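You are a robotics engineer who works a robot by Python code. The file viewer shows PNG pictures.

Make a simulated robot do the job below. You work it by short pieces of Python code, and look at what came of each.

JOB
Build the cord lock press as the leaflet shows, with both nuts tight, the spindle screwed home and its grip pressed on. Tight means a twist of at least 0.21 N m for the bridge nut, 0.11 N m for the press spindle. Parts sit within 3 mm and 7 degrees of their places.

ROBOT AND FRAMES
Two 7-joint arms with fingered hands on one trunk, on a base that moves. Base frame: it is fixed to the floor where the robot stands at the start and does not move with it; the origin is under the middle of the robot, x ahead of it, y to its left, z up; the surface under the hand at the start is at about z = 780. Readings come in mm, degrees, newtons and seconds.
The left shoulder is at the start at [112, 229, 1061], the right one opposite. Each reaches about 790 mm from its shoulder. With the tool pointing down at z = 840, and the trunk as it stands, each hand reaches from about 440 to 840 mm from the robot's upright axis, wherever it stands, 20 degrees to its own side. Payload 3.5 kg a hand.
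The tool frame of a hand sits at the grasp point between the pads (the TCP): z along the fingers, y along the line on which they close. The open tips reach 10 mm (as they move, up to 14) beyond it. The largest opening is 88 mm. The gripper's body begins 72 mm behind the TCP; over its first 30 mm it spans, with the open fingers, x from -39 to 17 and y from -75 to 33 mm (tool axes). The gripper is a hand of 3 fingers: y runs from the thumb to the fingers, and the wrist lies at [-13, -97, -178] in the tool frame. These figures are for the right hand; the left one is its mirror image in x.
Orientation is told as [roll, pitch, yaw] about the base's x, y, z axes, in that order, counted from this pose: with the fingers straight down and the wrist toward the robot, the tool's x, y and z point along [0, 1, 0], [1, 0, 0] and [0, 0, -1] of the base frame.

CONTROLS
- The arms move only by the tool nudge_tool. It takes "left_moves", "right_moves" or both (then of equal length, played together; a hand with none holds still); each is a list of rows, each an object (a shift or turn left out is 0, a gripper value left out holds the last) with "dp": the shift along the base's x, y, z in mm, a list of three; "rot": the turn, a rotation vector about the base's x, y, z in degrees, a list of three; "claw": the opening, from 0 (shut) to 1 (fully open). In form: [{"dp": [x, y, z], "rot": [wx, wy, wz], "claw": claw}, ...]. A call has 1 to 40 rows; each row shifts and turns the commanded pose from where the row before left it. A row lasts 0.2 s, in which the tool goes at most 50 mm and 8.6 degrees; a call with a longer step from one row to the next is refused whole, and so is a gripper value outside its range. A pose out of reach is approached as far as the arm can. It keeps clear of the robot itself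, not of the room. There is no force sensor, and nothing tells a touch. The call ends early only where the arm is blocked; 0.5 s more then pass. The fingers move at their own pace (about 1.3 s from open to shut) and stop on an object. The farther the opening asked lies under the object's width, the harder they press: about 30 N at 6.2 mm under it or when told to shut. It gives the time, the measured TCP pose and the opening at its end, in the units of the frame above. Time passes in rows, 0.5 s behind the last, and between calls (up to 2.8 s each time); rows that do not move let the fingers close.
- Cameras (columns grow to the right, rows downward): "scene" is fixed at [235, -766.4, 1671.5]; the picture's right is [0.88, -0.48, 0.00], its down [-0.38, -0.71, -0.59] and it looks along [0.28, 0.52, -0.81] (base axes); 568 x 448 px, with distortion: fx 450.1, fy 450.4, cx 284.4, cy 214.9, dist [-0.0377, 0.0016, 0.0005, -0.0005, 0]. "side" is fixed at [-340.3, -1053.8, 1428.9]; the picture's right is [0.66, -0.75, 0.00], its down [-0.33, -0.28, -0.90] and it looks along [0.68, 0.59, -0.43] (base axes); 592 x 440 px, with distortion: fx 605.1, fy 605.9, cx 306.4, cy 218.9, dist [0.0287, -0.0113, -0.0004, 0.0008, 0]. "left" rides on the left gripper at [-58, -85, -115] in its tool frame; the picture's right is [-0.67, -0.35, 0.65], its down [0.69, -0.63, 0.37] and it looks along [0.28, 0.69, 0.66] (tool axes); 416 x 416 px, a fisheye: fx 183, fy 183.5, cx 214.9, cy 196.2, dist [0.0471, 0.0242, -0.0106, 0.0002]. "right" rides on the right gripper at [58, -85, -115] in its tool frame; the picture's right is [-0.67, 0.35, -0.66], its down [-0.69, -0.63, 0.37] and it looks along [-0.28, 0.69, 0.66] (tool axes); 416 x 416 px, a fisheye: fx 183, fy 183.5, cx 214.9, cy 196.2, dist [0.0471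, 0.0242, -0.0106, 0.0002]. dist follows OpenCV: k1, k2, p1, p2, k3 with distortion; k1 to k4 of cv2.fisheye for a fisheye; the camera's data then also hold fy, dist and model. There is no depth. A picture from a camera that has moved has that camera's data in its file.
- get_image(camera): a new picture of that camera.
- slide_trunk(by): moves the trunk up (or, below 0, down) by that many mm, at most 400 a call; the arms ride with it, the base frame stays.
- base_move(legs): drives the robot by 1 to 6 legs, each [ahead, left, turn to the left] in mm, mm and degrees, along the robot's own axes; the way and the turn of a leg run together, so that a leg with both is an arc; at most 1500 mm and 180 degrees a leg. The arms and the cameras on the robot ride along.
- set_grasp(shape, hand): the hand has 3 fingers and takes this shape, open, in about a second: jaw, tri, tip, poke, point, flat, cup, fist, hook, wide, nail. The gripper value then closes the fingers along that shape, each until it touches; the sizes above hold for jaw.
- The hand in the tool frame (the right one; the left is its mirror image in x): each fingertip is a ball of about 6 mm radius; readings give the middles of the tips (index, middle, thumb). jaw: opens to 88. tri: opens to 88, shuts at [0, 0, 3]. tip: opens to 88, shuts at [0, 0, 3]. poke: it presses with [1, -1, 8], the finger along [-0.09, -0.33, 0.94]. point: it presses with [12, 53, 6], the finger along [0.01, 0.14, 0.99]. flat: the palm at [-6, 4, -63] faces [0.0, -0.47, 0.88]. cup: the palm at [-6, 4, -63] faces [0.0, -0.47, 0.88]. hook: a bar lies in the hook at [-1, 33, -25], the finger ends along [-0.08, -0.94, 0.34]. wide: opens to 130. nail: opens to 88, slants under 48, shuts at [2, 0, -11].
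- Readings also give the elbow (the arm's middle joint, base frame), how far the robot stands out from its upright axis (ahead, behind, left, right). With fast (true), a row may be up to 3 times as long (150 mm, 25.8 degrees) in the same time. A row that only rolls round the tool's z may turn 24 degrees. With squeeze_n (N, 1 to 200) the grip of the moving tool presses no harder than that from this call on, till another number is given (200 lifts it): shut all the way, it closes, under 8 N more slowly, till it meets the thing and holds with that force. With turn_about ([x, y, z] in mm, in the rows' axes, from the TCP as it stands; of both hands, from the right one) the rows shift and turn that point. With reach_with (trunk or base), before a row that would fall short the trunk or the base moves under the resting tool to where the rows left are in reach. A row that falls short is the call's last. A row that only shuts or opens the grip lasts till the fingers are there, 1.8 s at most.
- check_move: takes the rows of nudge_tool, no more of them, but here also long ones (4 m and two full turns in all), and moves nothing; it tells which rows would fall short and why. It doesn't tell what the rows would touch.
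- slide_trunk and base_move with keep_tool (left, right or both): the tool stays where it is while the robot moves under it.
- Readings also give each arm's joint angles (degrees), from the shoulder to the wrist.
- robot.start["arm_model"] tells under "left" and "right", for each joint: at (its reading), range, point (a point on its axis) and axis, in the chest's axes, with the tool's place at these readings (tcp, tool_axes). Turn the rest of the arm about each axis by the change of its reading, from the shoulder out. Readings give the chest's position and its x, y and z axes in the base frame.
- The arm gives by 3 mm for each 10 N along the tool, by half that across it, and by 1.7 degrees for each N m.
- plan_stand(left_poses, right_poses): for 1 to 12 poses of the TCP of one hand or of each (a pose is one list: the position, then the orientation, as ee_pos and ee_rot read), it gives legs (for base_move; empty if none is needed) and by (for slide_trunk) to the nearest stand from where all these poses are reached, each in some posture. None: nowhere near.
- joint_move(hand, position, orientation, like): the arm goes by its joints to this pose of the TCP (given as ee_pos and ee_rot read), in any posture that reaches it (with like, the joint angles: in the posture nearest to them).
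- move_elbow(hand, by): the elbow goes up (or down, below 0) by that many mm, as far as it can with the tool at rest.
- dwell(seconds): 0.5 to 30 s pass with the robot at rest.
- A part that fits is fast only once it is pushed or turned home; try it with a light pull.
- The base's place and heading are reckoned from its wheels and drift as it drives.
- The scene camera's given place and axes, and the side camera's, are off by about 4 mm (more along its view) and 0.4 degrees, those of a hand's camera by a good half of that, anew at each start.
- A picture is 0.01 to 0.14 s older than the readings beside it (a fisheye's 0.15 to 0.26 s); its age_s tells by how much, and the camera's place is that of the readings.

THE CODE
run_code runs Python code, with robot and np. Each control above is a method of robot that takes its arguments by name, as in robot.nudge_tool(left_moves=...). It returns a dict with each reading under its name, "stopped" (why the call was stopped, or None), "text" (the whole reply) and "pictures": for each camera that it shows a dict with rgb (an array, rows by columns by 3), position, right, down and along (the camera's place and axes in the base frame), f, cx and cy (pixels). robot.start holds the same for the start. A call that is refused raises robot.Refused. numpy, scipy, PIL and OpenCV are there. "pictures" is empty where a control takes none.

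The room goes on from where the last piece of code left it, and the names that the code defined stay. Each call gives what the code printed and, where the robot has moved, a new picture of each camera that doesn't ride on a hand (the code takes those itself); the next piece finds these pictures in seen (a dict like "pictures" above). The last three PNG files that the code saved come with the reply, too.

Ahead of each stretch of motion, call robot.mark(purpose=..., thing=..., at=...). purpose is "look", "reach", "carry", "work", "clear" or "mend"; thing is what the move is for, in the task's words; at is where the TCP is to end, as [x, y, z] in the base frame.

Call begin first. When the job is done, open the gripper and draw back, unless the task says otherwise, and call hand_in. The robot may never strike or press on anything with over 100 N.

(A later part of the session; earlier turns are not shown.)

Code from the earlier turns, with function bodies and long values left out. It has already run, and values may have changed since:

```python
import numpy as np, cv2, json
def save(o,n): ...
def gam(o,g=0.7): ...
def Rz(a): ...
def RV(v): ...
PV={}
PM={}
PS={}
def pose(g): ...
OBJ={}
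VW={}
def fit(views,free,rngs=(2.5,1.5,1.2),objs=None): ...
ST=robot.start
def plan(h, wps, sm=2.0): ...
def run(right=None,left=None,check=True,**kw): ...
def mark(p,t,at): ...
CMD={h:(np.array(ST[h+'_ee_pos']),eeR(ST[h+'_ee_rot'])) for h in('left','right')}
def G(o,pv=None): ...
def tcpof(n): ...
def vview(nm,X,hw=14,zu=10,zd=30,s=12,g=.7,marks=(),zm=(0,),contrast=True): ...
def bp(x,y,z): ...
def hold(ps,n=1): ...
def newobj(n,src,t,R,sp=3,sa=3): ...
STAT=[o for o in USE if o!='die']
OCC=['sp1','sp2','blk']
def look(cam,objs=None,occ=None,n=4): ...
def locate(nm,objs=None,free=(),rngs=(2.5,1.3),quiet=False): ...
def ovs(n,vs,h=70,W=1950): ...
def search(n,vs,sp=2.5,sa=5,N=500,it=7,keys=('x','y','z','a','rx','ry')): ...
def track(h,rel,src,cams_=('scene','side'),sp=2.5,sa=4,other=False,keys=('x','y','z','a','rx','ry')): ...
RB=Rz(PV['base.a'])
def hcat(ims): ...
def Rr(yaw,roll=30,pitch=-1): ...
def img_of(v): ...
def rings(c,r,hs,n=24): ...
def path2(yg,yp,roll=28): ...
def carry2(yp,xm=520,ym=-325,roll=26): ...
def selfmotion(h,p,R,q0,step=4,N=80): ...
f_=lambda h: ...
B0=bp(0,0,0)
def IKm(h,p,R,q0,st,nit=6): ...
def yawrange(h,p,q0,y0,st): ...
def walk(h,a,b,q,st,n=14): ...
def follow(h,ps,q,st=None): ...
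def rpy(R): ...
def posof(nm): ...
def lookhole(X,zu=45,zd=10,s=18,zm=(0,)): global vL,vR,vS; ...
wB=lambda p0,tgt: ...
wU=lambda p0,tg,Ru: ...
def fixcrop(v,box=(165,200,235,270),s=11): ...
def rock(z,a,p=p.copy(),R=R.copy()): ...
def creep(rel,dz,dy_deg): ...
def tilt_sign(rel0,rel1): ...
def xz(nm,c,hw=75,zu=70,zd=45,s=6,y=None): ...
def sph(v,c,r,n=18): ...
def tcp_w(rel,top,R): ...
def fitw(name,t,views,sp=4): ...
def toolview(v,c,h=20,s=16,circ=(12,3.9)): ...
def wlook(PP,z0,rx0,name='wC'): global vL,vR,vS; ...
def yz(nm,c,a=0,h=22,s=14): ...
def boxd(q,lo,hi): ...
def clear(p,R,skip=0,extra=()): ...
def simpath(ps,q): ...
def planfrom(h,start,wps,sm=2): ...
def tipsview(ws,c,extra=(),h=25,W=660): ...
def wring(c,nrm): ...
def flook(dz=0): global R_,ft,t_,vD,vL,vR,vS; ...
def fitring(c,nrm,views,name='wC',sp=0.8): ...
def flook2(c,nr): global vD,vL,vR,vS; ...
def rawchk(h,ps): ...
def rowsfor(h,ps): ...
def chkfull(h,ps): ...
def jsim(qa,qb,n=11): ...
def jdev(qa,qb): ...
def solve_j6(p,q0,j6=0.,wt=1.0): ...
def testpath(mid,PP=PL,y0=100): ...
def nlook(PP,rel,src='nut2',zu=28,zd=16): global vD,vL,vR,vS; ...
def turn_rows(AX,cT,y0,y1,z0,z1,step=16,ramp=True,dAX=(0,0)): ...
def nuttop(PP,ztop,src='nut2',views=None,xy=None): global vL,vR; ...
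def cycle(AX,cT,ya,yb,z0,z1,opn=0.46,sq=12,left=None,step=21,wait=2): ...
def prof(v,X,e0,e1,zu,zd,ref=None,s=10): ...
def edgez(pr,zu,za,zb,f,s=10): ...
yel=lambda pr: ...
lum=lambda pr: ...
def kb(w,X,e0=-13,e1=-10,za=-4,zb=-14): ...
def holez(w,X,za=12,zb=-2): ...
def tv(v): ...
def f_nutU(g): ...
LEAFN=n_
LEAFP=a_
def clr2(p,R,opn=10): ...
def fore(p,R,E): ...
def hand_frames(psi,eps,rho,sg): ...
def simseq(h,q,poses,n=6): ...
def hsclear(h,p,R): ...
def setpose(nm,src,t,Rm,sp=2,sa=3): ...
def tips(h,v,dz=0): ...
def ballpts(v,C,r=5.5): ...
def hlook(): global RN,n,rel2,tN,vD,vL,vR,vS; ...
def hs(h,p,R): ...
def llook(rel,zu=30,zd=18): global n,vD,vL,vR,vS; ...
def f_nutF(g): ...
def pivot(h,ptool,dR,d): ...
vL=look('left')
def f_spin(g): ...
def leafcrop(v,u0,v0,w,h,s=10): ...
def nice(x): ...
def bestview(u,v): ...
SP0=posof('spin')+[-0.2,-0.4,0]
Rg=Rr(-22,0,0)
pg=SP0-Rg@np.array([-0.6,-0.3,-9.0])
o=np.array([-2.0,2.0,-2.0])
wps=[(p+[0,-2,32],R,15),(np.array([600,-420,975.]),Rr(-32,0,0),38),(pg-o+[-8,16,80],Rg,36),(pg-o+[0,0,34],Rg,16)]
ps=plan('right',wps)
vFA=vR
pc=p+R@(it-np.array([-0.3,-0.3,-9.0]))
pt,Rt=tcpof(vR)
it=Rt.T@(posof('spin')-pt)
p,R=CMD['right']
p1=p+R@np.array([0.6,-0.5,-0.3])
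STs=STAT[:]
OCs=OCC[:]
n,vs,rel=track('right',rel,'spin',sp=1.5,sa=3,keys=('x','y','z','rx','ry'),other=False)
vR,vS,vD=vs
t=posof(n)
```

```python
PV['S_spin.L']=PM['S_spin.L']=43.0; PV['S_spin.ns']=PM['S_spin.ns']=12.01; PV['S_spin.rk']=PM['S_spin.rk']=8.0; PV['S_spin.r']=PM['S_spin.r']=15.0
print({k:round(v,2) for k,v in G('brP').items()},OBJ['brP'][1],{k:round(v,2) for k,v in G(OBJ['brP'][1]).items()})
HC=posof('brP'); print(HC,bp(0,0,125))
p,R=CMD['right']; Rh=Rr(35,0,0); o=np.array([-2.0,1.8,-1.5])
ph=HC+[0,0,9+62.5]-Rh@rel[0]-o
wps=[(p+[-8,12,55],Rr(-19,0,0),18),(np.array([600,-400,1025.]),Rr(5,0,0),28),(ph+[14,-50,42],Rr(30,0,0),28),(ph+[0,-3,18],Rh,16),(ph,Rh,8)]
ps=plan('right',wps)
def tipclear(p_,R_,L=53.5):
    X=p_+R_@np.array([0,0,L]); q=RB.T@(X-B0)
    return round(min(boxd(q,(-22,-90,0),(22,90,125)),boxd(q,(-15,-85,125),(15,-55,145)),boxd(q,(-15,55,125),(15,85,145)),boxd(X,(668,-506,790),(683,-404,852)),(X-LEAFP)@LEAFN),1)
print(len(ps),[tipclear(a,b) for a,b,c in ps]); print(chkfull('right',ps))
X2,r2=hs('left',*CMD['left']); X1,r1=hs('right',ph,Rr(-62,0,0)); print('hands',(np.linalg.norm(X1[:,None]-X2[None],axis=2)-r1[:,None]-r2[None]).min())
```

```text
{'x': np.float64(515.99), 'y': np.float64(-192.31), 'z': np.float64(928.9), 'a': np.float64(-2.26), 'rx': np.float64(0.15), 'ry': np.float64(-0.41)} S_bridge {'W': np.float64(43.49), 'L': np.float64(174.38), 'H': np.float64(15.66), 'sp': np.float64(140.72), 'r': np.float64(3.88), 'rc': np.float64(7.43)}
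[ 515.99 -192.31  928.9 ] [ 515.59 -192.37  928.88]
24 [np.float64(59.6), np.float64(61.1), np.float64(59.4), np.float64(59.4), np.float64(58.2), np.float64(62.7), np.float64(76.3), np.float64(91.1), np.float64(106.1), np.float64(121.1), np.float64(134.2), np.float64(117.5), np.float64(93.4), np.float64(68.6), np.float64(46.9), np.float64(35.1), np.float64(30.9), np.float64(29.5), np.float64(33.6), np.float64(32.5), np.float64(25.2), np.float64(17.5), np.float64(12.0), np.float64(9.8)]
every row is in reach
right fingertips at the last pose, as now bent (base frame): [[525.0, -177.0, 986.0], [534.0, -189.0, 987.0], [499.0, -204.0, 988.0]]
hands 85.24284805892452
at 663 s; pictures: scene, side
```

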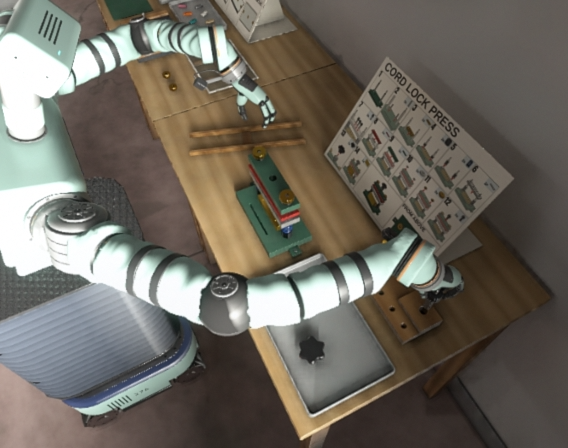

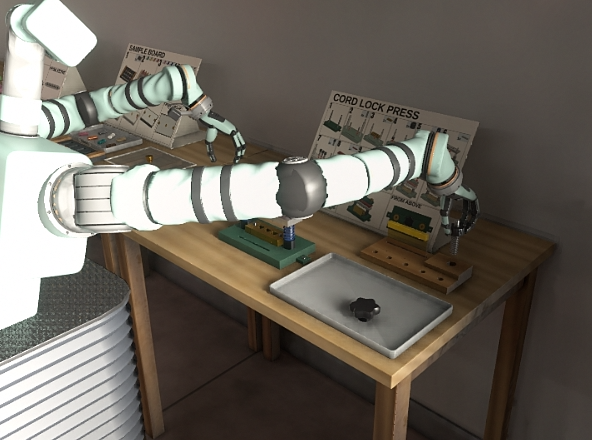

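```python
run(right=hold(ps,3))
print(ST['right_joint angles'],ST['right_elbow'])
def slook(rel,zu=75,zd=14,s=9):
    global vR,vL,vS,vD,n
    rel=(rel[0],rel[1])
    n,vs,rel=track('right',rel,'spin',sp=1.5,sa=3,keys=('x','y','z','rx','ry'),other=True)
    vR,vS,vD,vL=vs; t,Rm=pose(G(n)); print('head top',t-HC,'tip',t-62.5*Rm[:,2]-HC)
    save(gam(ovs(n,vs,70),.7),'a.png')
    save(hcat([vview(w,HC,hw=24,zu=zu,zd=zd,s=s,marks=(-8,8)) for w in (vR,vL,vS,vD)]),'b.png')
    return rel
rel=slook((rel[0],Rh.T@np.eye(3)),zu=90)
```

```text
t 668.8 right [514.1, -193.0, 991.0] [0.1, 0.1, 35.2] err [-3.86  1.54 -1.2 ] [0.02 0.14 0.2 ] w 22.6 [[7.4, 17.3, 3.3], [-8.2, 17.0, 3.8], [-0.8, -18.4, 2.0]]
[102.5, 87.7, -63.3, 120.0, 116.0, -74.4, 46.8] [264.2, -485.5, 1127.6]
{'right556': (231, 0.22)}
right556 res [ 0.43 -0.04 -1.95 -0.04 -0.34 -0.08] true [ 514.96 -192.78  988.7 ] off [-2.99  1.76 -3.49] [ 0.07 -0.17  0.07]
{'left559': (324, 0.15)}
left559 res [-0.74 -0.47  1.2   0.04  0.07  0.09] true [562.95  -8.65 927.74] off [-1.05  1.35  2.74] [ 0.07  0.37 -0.07]
{'right556': (44, 0.25), 'left559': (66, 0.15)}
spin_556 {'x': 514.14, 'y': -192.55, 'z': 999.44, 'a': 0.07, 'rx': -1.62, 'ry': -0.34}
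in tool [  0.65  -0.51 -10.74] [ 0.35 -1.69 34.99] {'right556': 44, 'scene557': 0, 'side558': 0, 'left559': 66}
head top [-1.85 -0.25 70.54] tip [-1.47 -2.02  8.07]
at 669 s; pictures: scene, side, a.png, b.png
```

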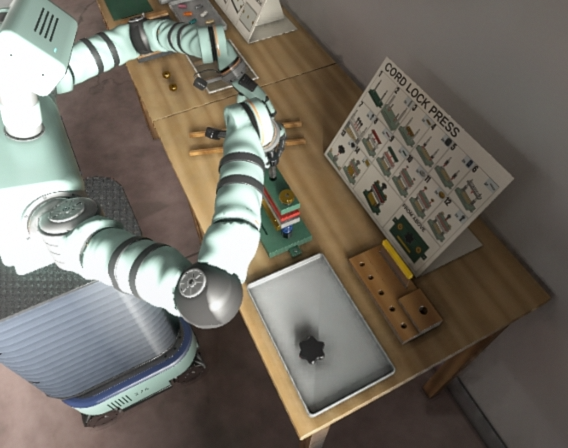

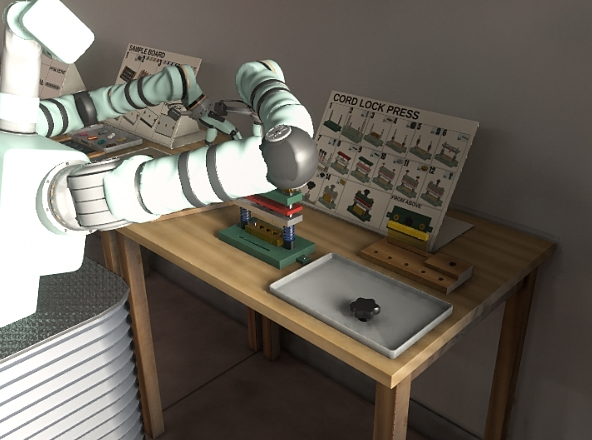

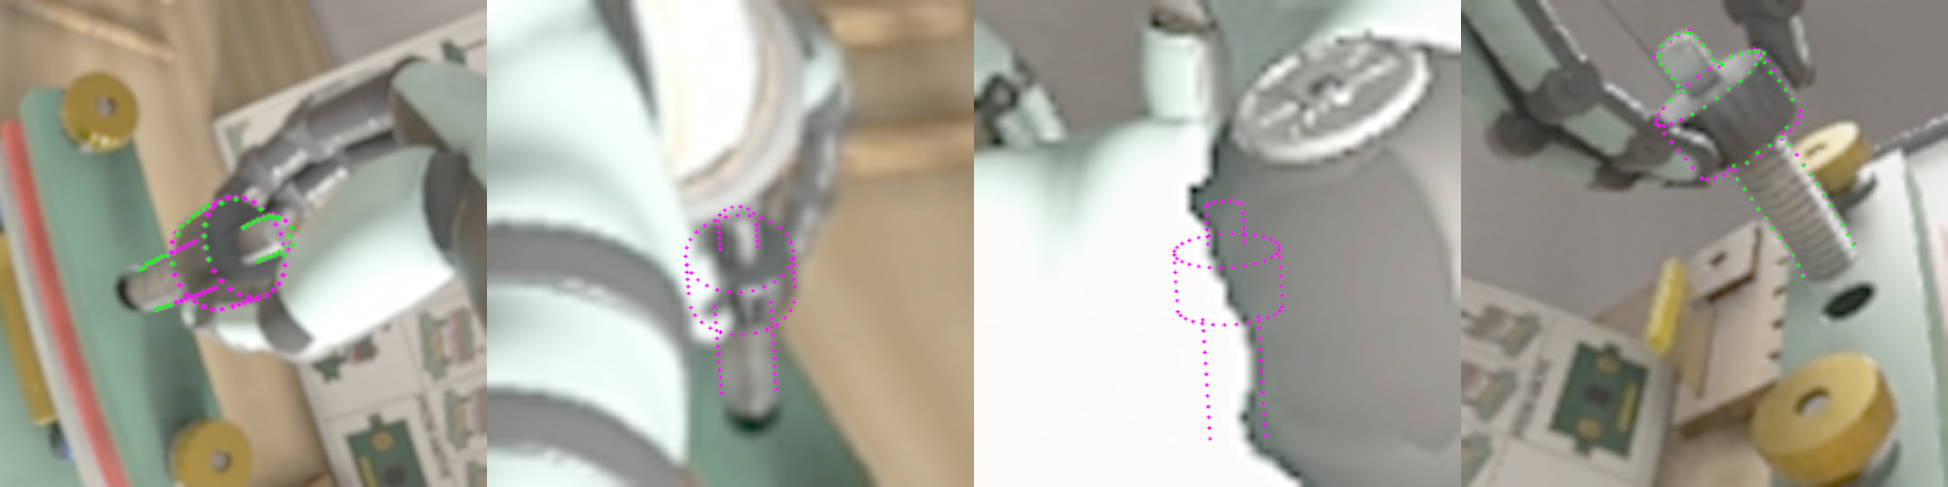

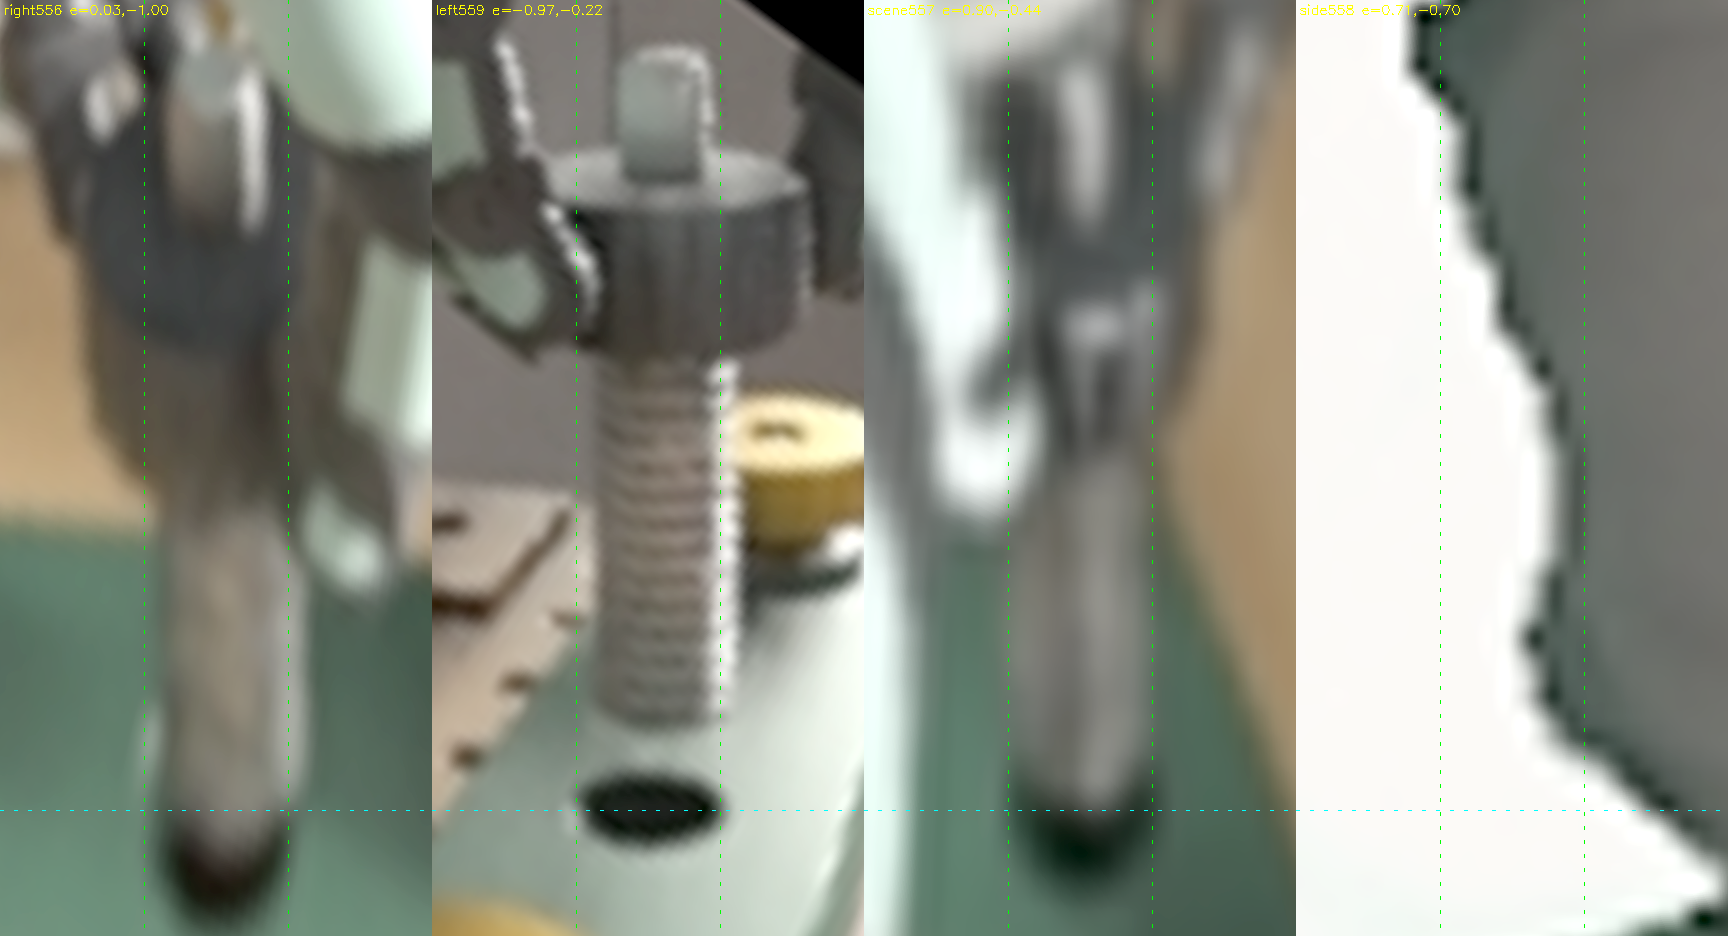

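```python
tp=rel[0]-62.5*rel[1][:,2]
p2,R2=pivot('right',tp,RV([1.4,0.3,0]),[1.3,1.2,-7.5])
run(right=hold(plan('right',[(p2,R2,3.0)],0.5),3))
rel=slook(rel,zu=45,zd=16,s=10)
```

```text
t 670.3 right [515.4, -192.3, 983.2] [1.2, -0.4, 35.1] err [-4.13  2.31 -1.52] [-0.19  0.06  0.11] w 22.6 [[7.4, 17.3, 3.3], [-8.2, 17.0, 3.8], [0.1, -19.5, 2.4]]
{'right560': (228, 0.17)}
right560 res [ 0.57  0.12 -0.83 -0.08 -0.3  -0.03] true [ 516.44 -192.4   982.35] off [-3.09  2.21 -2.36] [-0.27 -0.27  0.08]
{'left563': (317, 0.14)}
left563 res [-0.8  -0.46  1.29  0.04  0.08  0.09] true [562.89  -8.69 927.82] off [-1.11  1.31  2.82] [ 0.08  0.37 -0.07]
{'right560': (45, 0.31), 'left563': (63, 0.11)}
spin_560 {'x': 515.82, 'y': -192.4, 'z': 992.65, 'a': 0.08, 'rx': -0.69, 'ry': -0.22}
in tool [  0.52  -0.4  -10.29] [ 0.31 -1.84 34.99] {'right560': 45, 'scene561': 0, 'side562': 0, 'left563': 63}
head top [-0.17 -0.09 63.75] tip [ 0.07 -0.85  1.26]
at 670 s; pictures: scene, side, a.png, b.png
```

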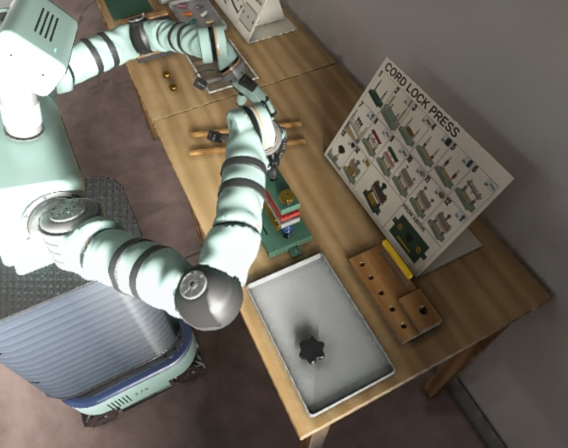

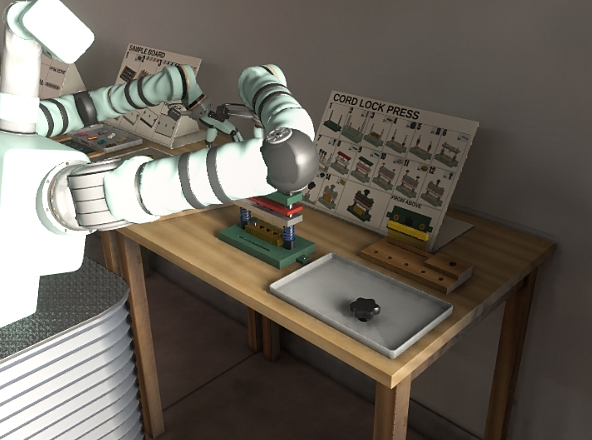

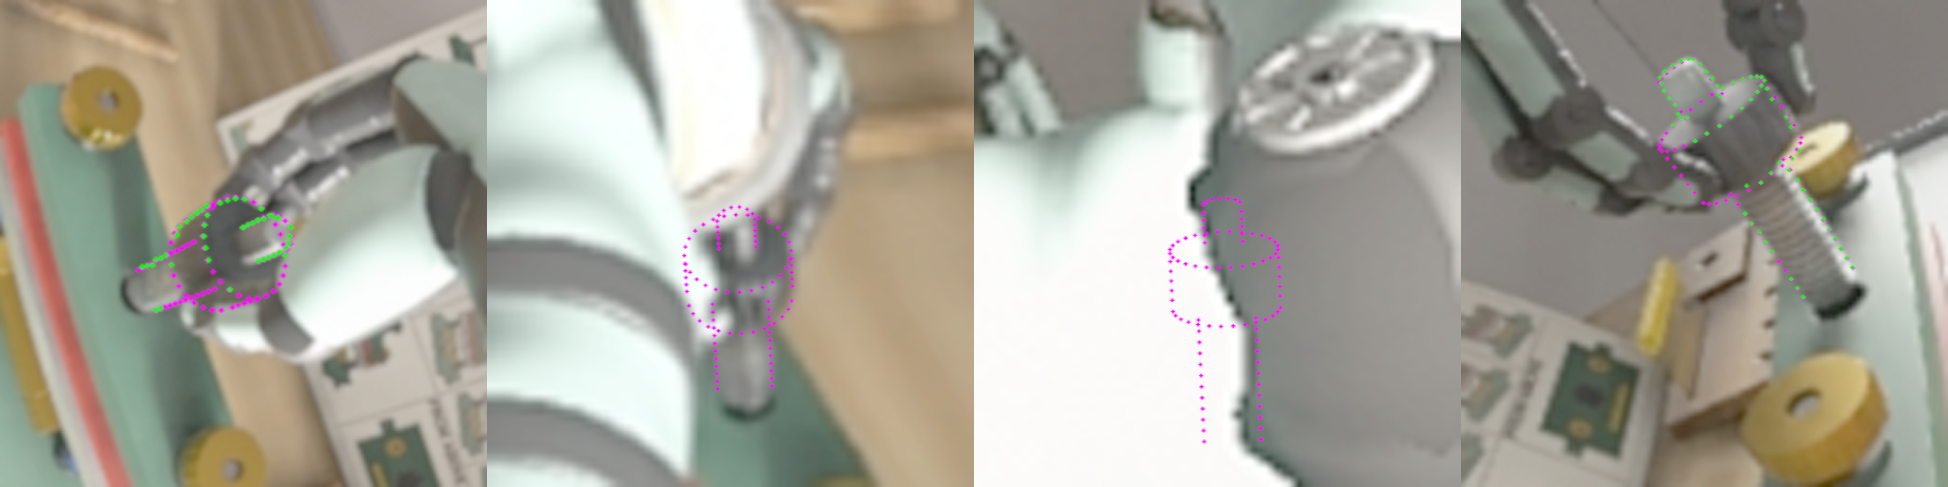

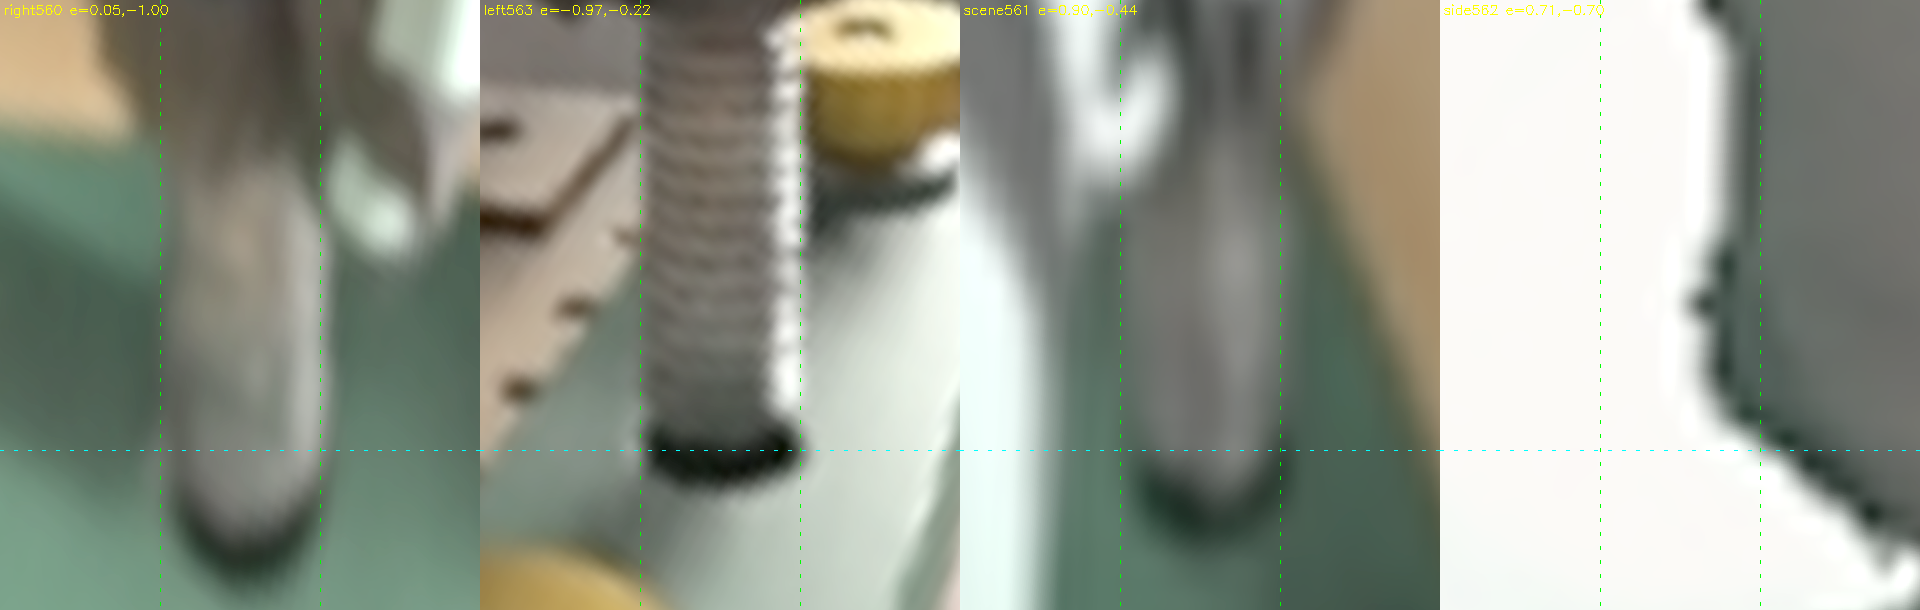

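```python
p,R=CMD['right']
run(right=hold([[p+[-0.1,0.1,-dz],R,None] for dz in (2,4,5.5,7)],3))
rel=slook(rel,zu=45,zd=16,s=10)
```

```text
t 671.8 right [516.2, -192.3, 979.2] [1.2, -0.4, 35.1] err [-3.23  2.21  1.48] [-0.19  0.06  0.11] w 22.6 [[7.4, 17.3, 3.3], [-8.2, 17.0, 3.8], [0.1, -19.5, 2.4]]
{'right564': (221, 0.19)}
right564 res [ 0.31 -0.13 -0.9  -0.2   0.   -0.01] true [ 516.5  -192.12  977.21] off [-2.93  2.38 -0.5 ] [-0.44  0.11  0.12]
{'left567': (308, 0.14)}
left567 res [-0.69 -0.52  1.31  0.04  0.07  0.09] true [562.61  -8.31 927.91] off [-1.39  1.69  2.91] [ 0.06  0.37 -0.07]
{'right564': (43, 0.17), 'left567': (67, 0.19)}
spin_564 {'x': 515.36, 'y': -191.96, 'z': 987.25, 'a': 0.13, 'rx': -0.1, 'ry': -0.37}
in tool [  0.97  -0.8  -10.02] [-0.43 -1.26 34.99] {'right564': 43, 'scene565': 0, 'side566': 0, 'left567': 67}
head top [-0.63  0.35 58.35] tip [-0.23  0.24 -4.15]
at 672 s; pictures: scene, side, a.png, b.png
```

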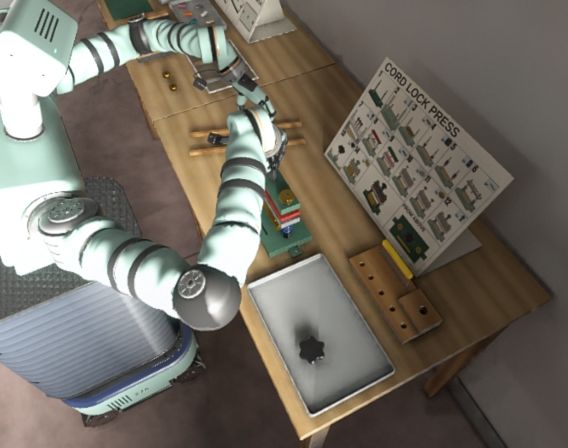

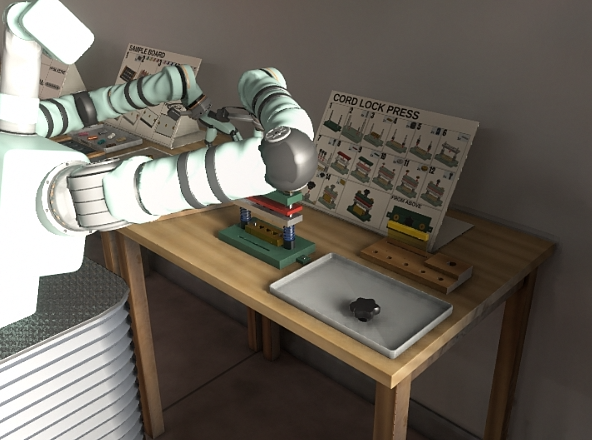

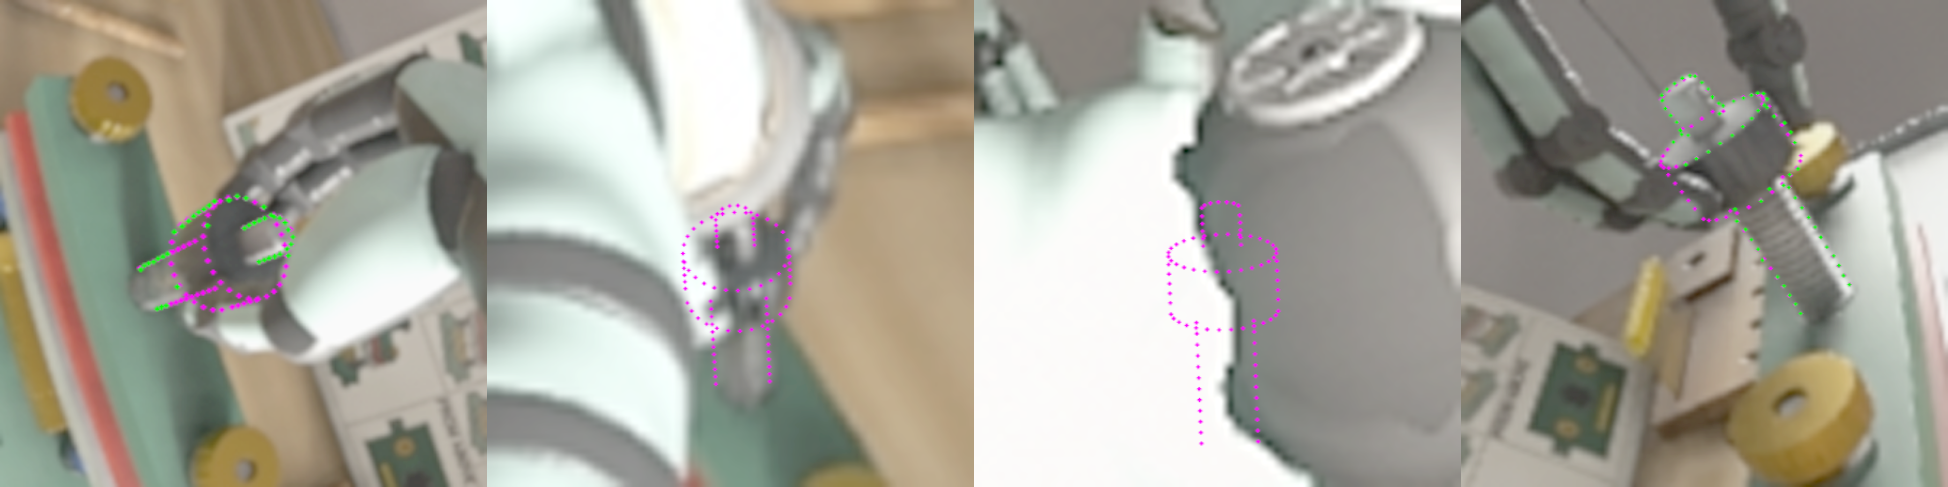

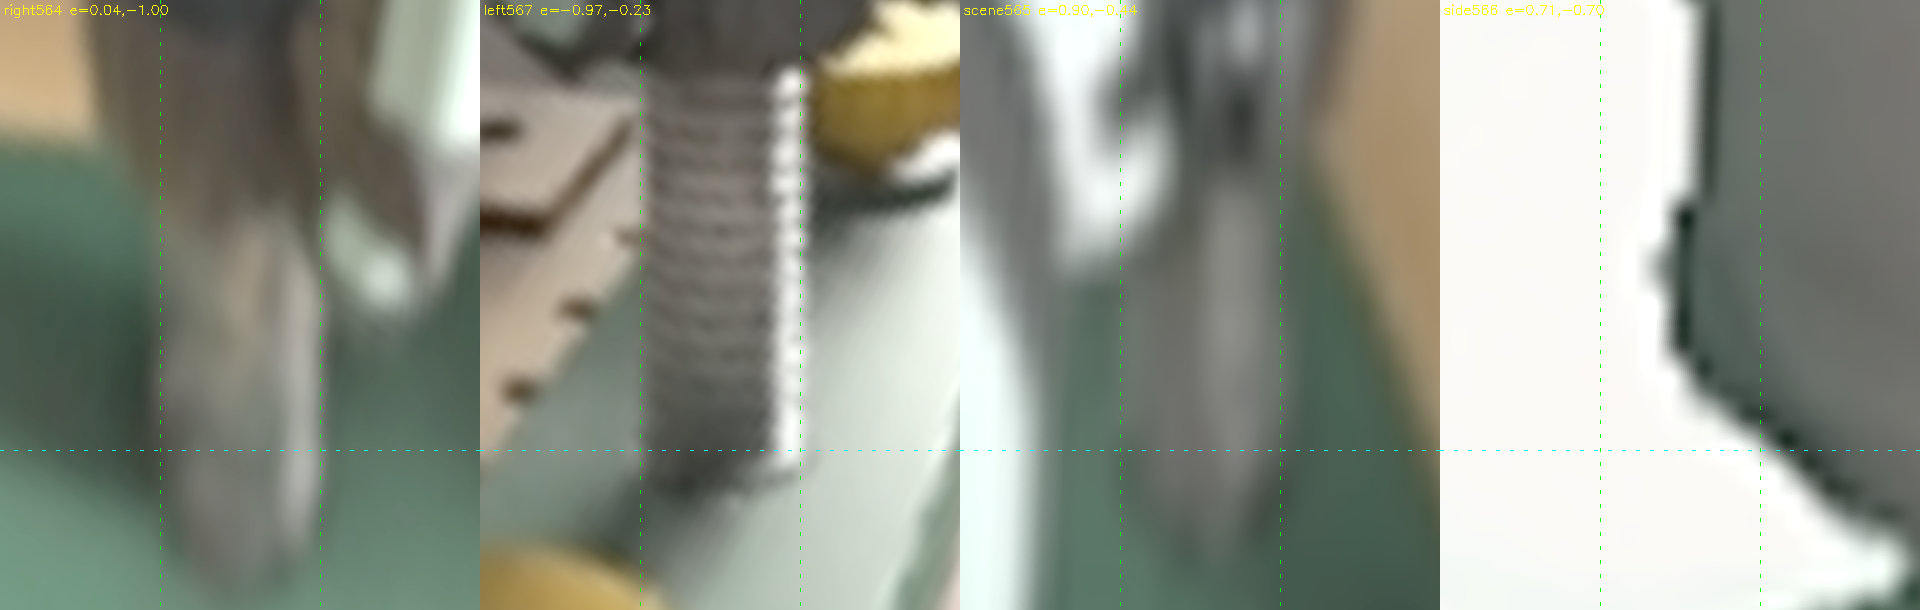

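```python
mark('work','press spindle',list(bp(0,0,150)))
p,R=CMD['right']; cS=np.array([0.6,-0.6,0]); c=p+R@cS; print(c)
A=[]
for k in np.cumsum([0.5,1,1,1,1,1,1,1,0.5])/8:
    R1=Rz(-97*k)@R; A.append([c+[-0.2*k,0.1*k,-0.7*k]-R1@cS,R1,None])
print(chkfull('right',A))
run(right=hold(A,3))
print(ST['right_joint angles'],ST["right joints allow a turn about the tool's z of"])
rel=slook((rel[0],CMD['right'][1].T),zu=62,zd=10,s=10)
```

```text
[ 518.59 -194.36  977.72]
every row is in reach
right fingertips at the last pose, as now bent (base frame): [[529.0, -205.0, 972.0], [515.0, -212.0, 972.0], [505.0, -177.0, 973.0]]
t 674.3 right [515.2, -192.8, 976.1] [1.3, -0.9, -61.9] err [-2.94  2.27 -0.92] [-0.31 -0.14  0.11] w 22.8 [[7.4, 17.3, 3.3], [-8.2, 17.0, 3.8], [-1.2, -19.0, 2.5]]
[143.1, 61.4, -110.3, 114.4, 133.0, -117.6, 173.7] [30.0, -170.0]
{'right568': (260, 0.14)}
right568 res [-0.63 -0.09  1.19  0.22  0.12  0.18] true [ 515.28 -192.69  976.69] off [-2.87  2.39 -0.33] [-0.05 -0.02  0.28]
{'left571': (303, 0.16)}
left571 res [-0.46 -0.22  1.03  0.04  0.07  0.1 ] true [563.14  -7.9  927.59] off [-0.86  2.1   2.59] [ 0.02  0.41 -0.07]
{'right568': (50, 0.46), 'scene569': (36, 0.18), 'side570': (57, 0.33), 'left571': (47, 0.25)}
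spin_568 {'x': 515.69, 'y': -193.05, 'z': 985.98, 'a': 0.28, 'rx': -0.15, 'ry': -0.04}
in tool [ 0.4   0.62 -9.28] [  1.15  -0.97 -62.  ] {'right568': 50, 'scene569': 36, 'side570': 57, 'left571': 47}
head top [-0.3  -0.74 57.08] tip [-0.25 -0.91 -5.42]
at 674 s; pictures: scene, side, a.png, b.png
```

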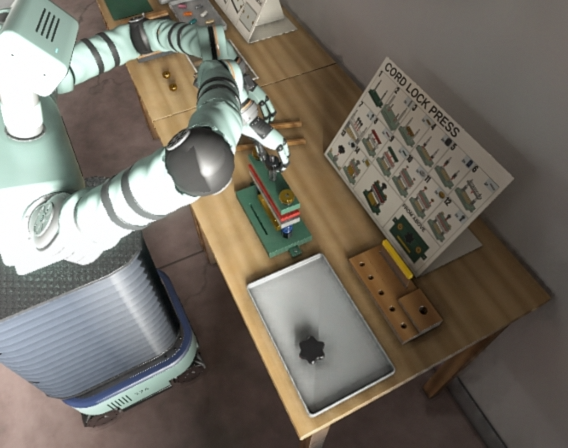

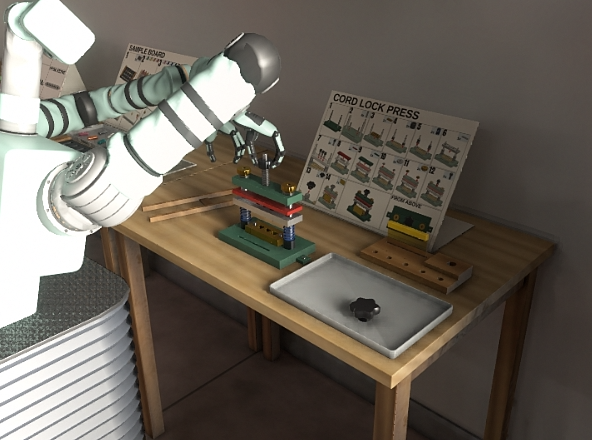

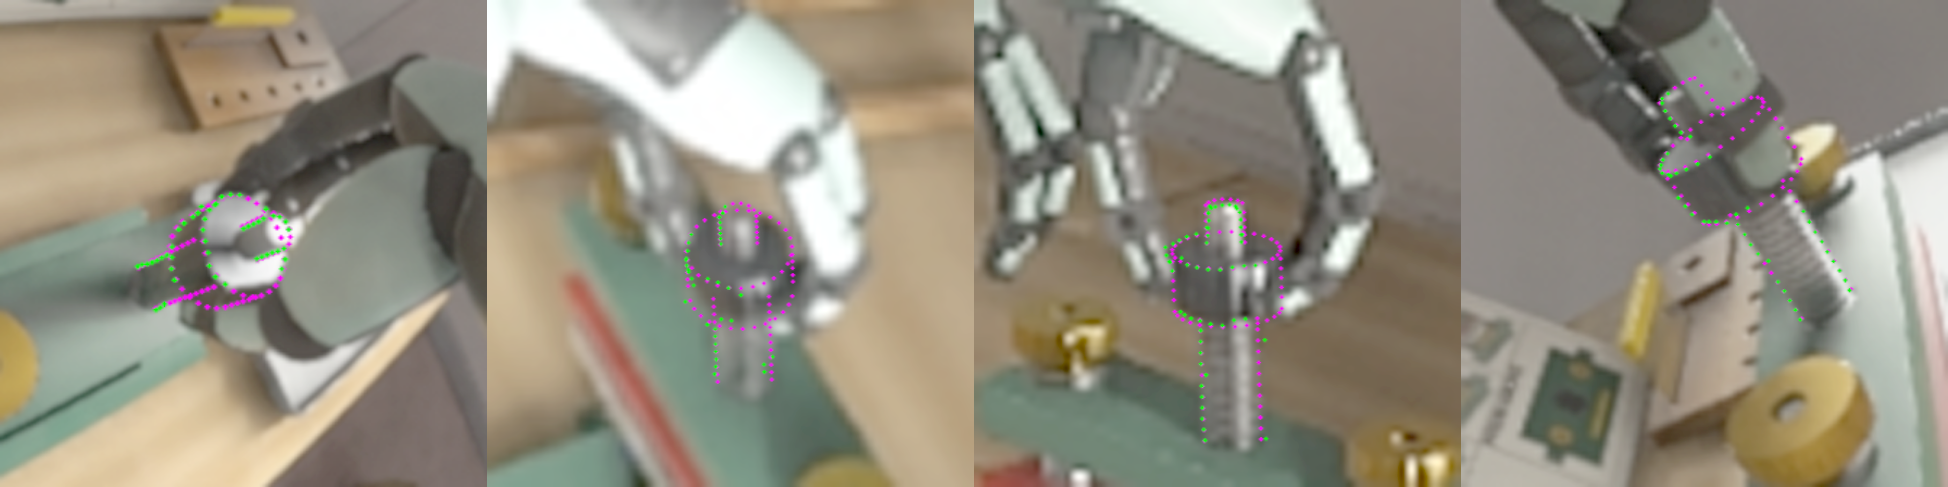

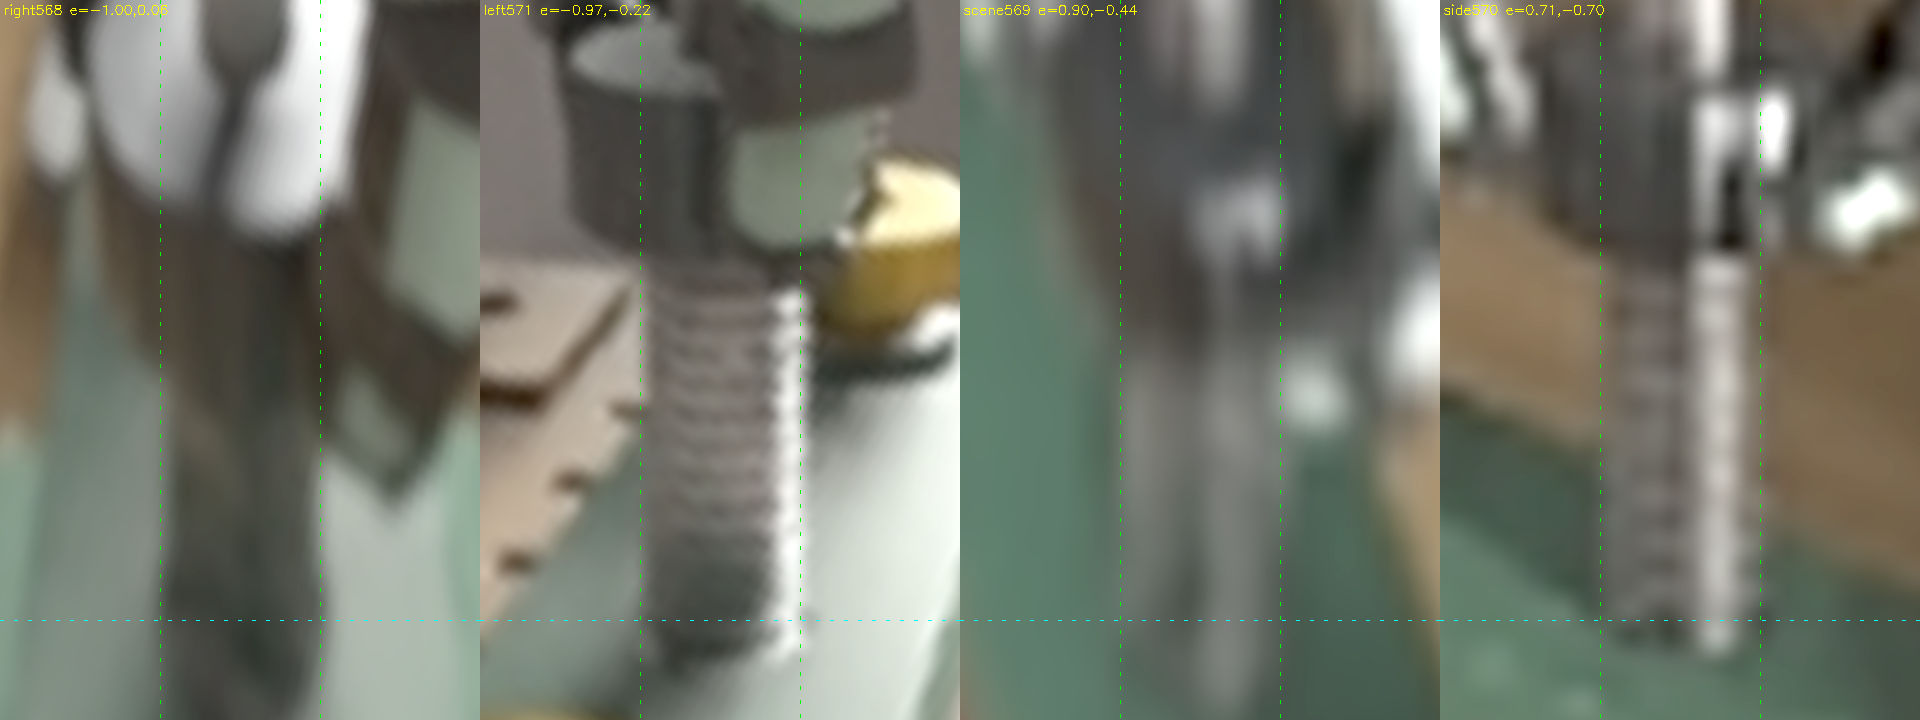

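```python
AX=np.array([518.2,-194.6]); cT=np.array([0.0,-0.4,0]); zt=HC[2]+57.2
T_=turn_rows(AX,cT,-62,100,zt-7.7,zt-7.7,step=23); print(chkfull('right',[[T_[0][0],Rr(-60,0,0),None]]+T_))
```

```text
every row is in reach
right fingertips at the last pose, as now bent (base frame): [[505.0, -177.0, 973.0], [519.0, -175.0, 974.0], [519.0, -211.0, 975.0]]
at 674 s; pictures: scene, side
```

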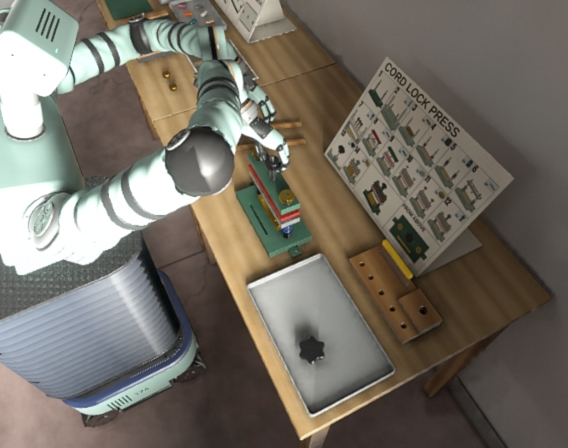

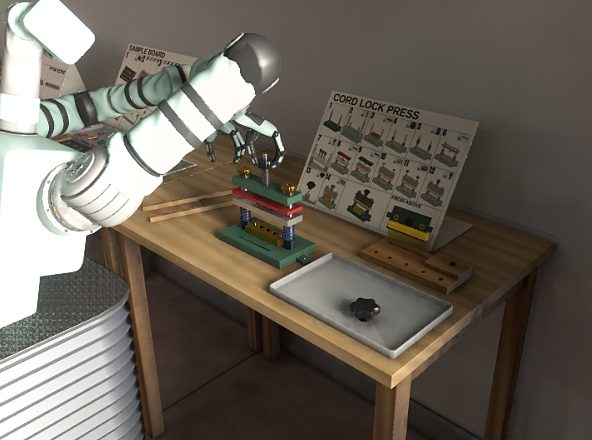

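```python
p,R=CMD['right']
run(right=[[p,R,0.48],[p+[0,0,0.3],Rr(-56,0,0),None]])
def stop_():
    global vL,vS,vD
    nm='spT'; newobj(nm,'spin',np.array([HC[0]-0.3,HC[1]-0.3,zt]),np.eye(3),1.5,1)
    for k in('a','rx','ry'): PS[nm+'.'+k]=0
    vL=look('left'); VW[vL]['occ']=VW[vL]['occ']+[nm]; locate(vL,quiet=True); VW[vL]['occ'].remove(nm); vS=look('scene'); vD=look('side')
    ws=[vL,vS,vD]
    for w in ws: VW[w]['objs']=VW[w]['objs']+[nm]
    search(nm,ws,sp=1.5,sa=0.01,keys=('x','y','z')); fit(ws,[nm],(1.5,1.2,1.0),[nm])
    t=posof(nm); print('head top over bridge',t-HC,'expected',round(zt-HC[2],2))
    save(hcat([vview(w,HC,hw=26,zu=78,zd=42,s=7,marks=(-8,8),zm=(0,t[2]-HC[2],t[2]-HC[2]-17.2,-15.7,-30.2)) for w in (vL,vD,vS)]+[cv2.resize(gam(ovs(nm,[vL],60),.7),(840,840))]),'a.png')
    return t
t=stop_()
```

```text
t 676.0 right [515.8, -192.8, 975.7] [0.3, -0.1, -56.1] err [-2.34  2.27 -1.62] [ 0.08 -0.3  -0.1 ] w 41.7 [[7.5, 27.4, 3.4], [-8.4, 26.5, 3.4], [0.0, -28.3, 1.9]]
true [562.83  -8.28 927.92] off [-1.17  1.72  2.92] [ 0.03  0.38 -0.08]
{'left572': (51, 0.19), 'scene573': (56, 0.37), 'side574': (87, 0.37)}
head top over bridge [-0.33  0.53 57.08] expected 57.2
at 676 s; pictures: scene, side, a.png
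```

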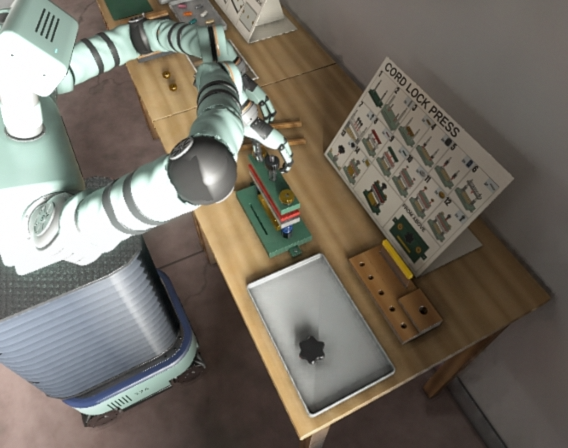

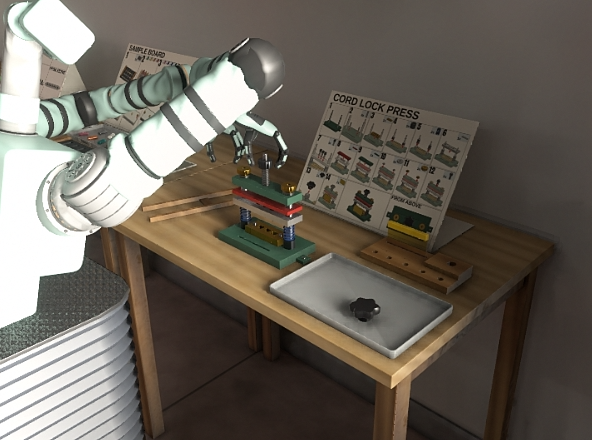

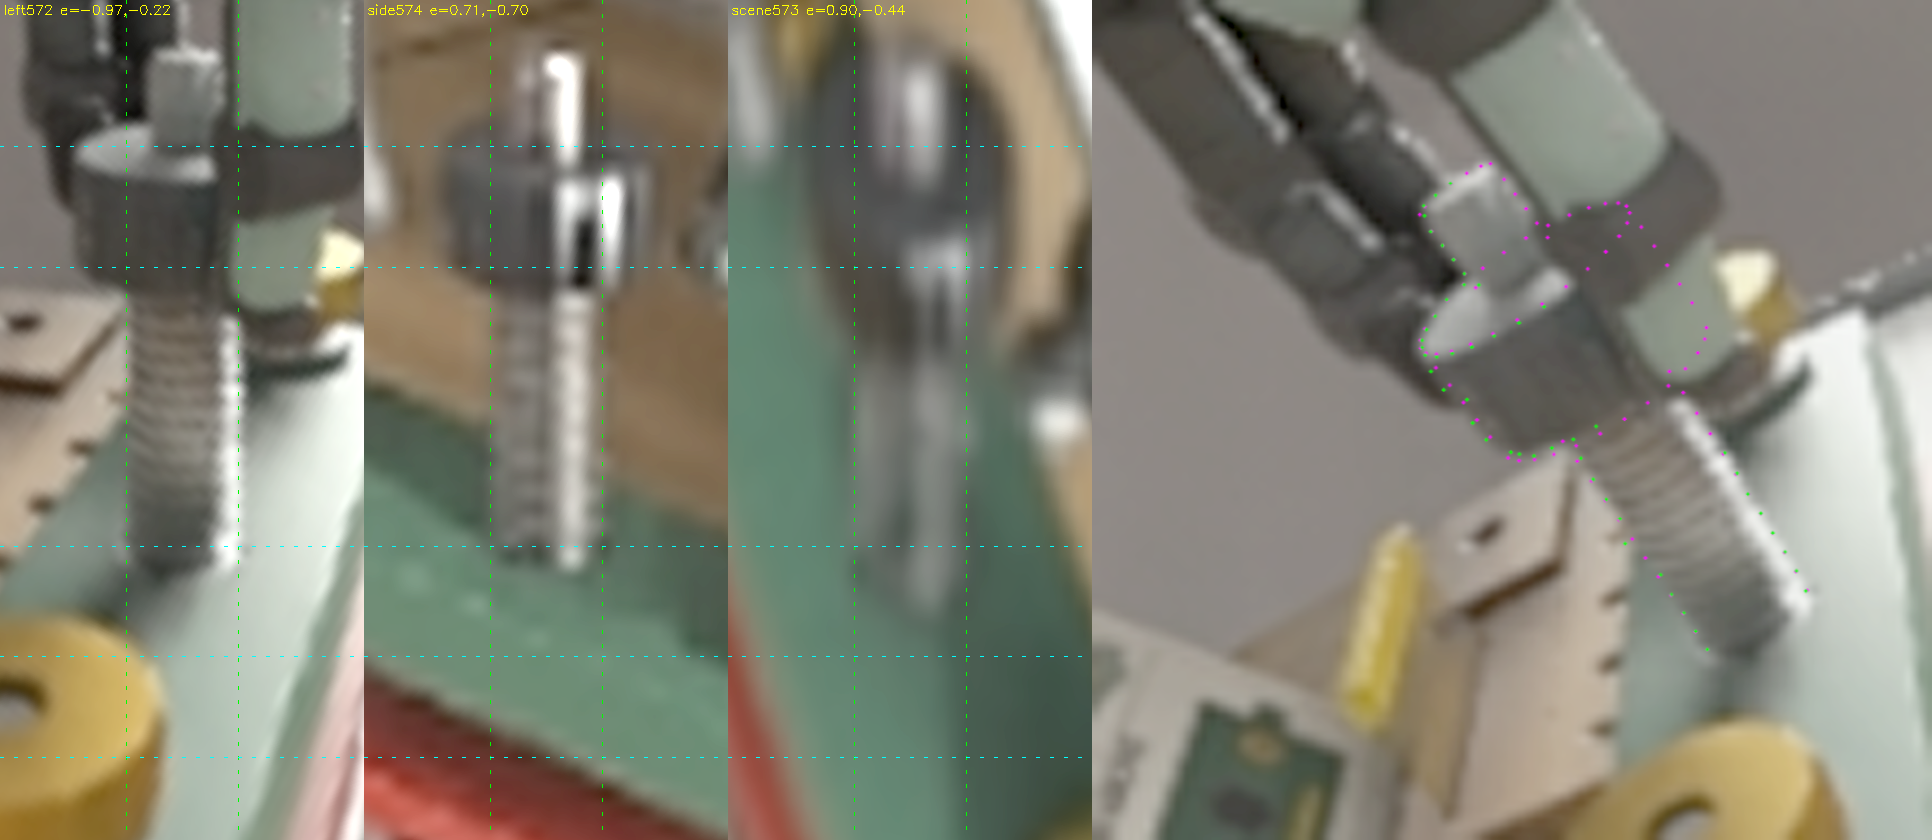

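```python
zt=HC[2]+57.1
for i in range(2):
    z0=zt-7.5
    r=cycle(AX,cT,100,-60,z0,z0-1.6,opn=0.48 if i==0 else 0.46,wait=1 if i<1 else 2)
    zt-=1.333
    if r['stopped']: print(r['stopped']); break
print(ST['right_joint angles'])
t=stop_()
```

```text
t 681.5 right [515.3, -192.8, 973.8] [0.1, 0.0, -59.8] err [-3.1   2.15 -3.1 ] [ 0.05 -0.09  0.2 ] w 24.6 [[7.7, 18.2, 3.4], [-6.9, 18.0, 3.8], [1.1, -19.2, 1.7]]
t 688.1 right [515.6, -192.5, 973.7] [0.3, 0.2, -60.0] err [-2.8   2.45 -1.86] [ 0.32 -0.16 -0.  ] w 20.4 [[8.0, 17.4, 4.5], [-8.3, 17.7, 4.0], [0.9, -19.1, 3.3]]
[143.6, 61.6, -111.5, 114.4, 131.9, -114.8, 169.7]
true [563.31  -8.21 928.  ] off [-0.69  1.79  3.  ] [ 0.03  0.34 -0.09]
{'left575': (47, 0.17), 'scene576': (40, 0.25), 'side577': (58, 0.41)}
head top over bridge [-0.15 -0.34 51.56] expected 54.43
at 688 s; pictures: scene, side, a.png
```

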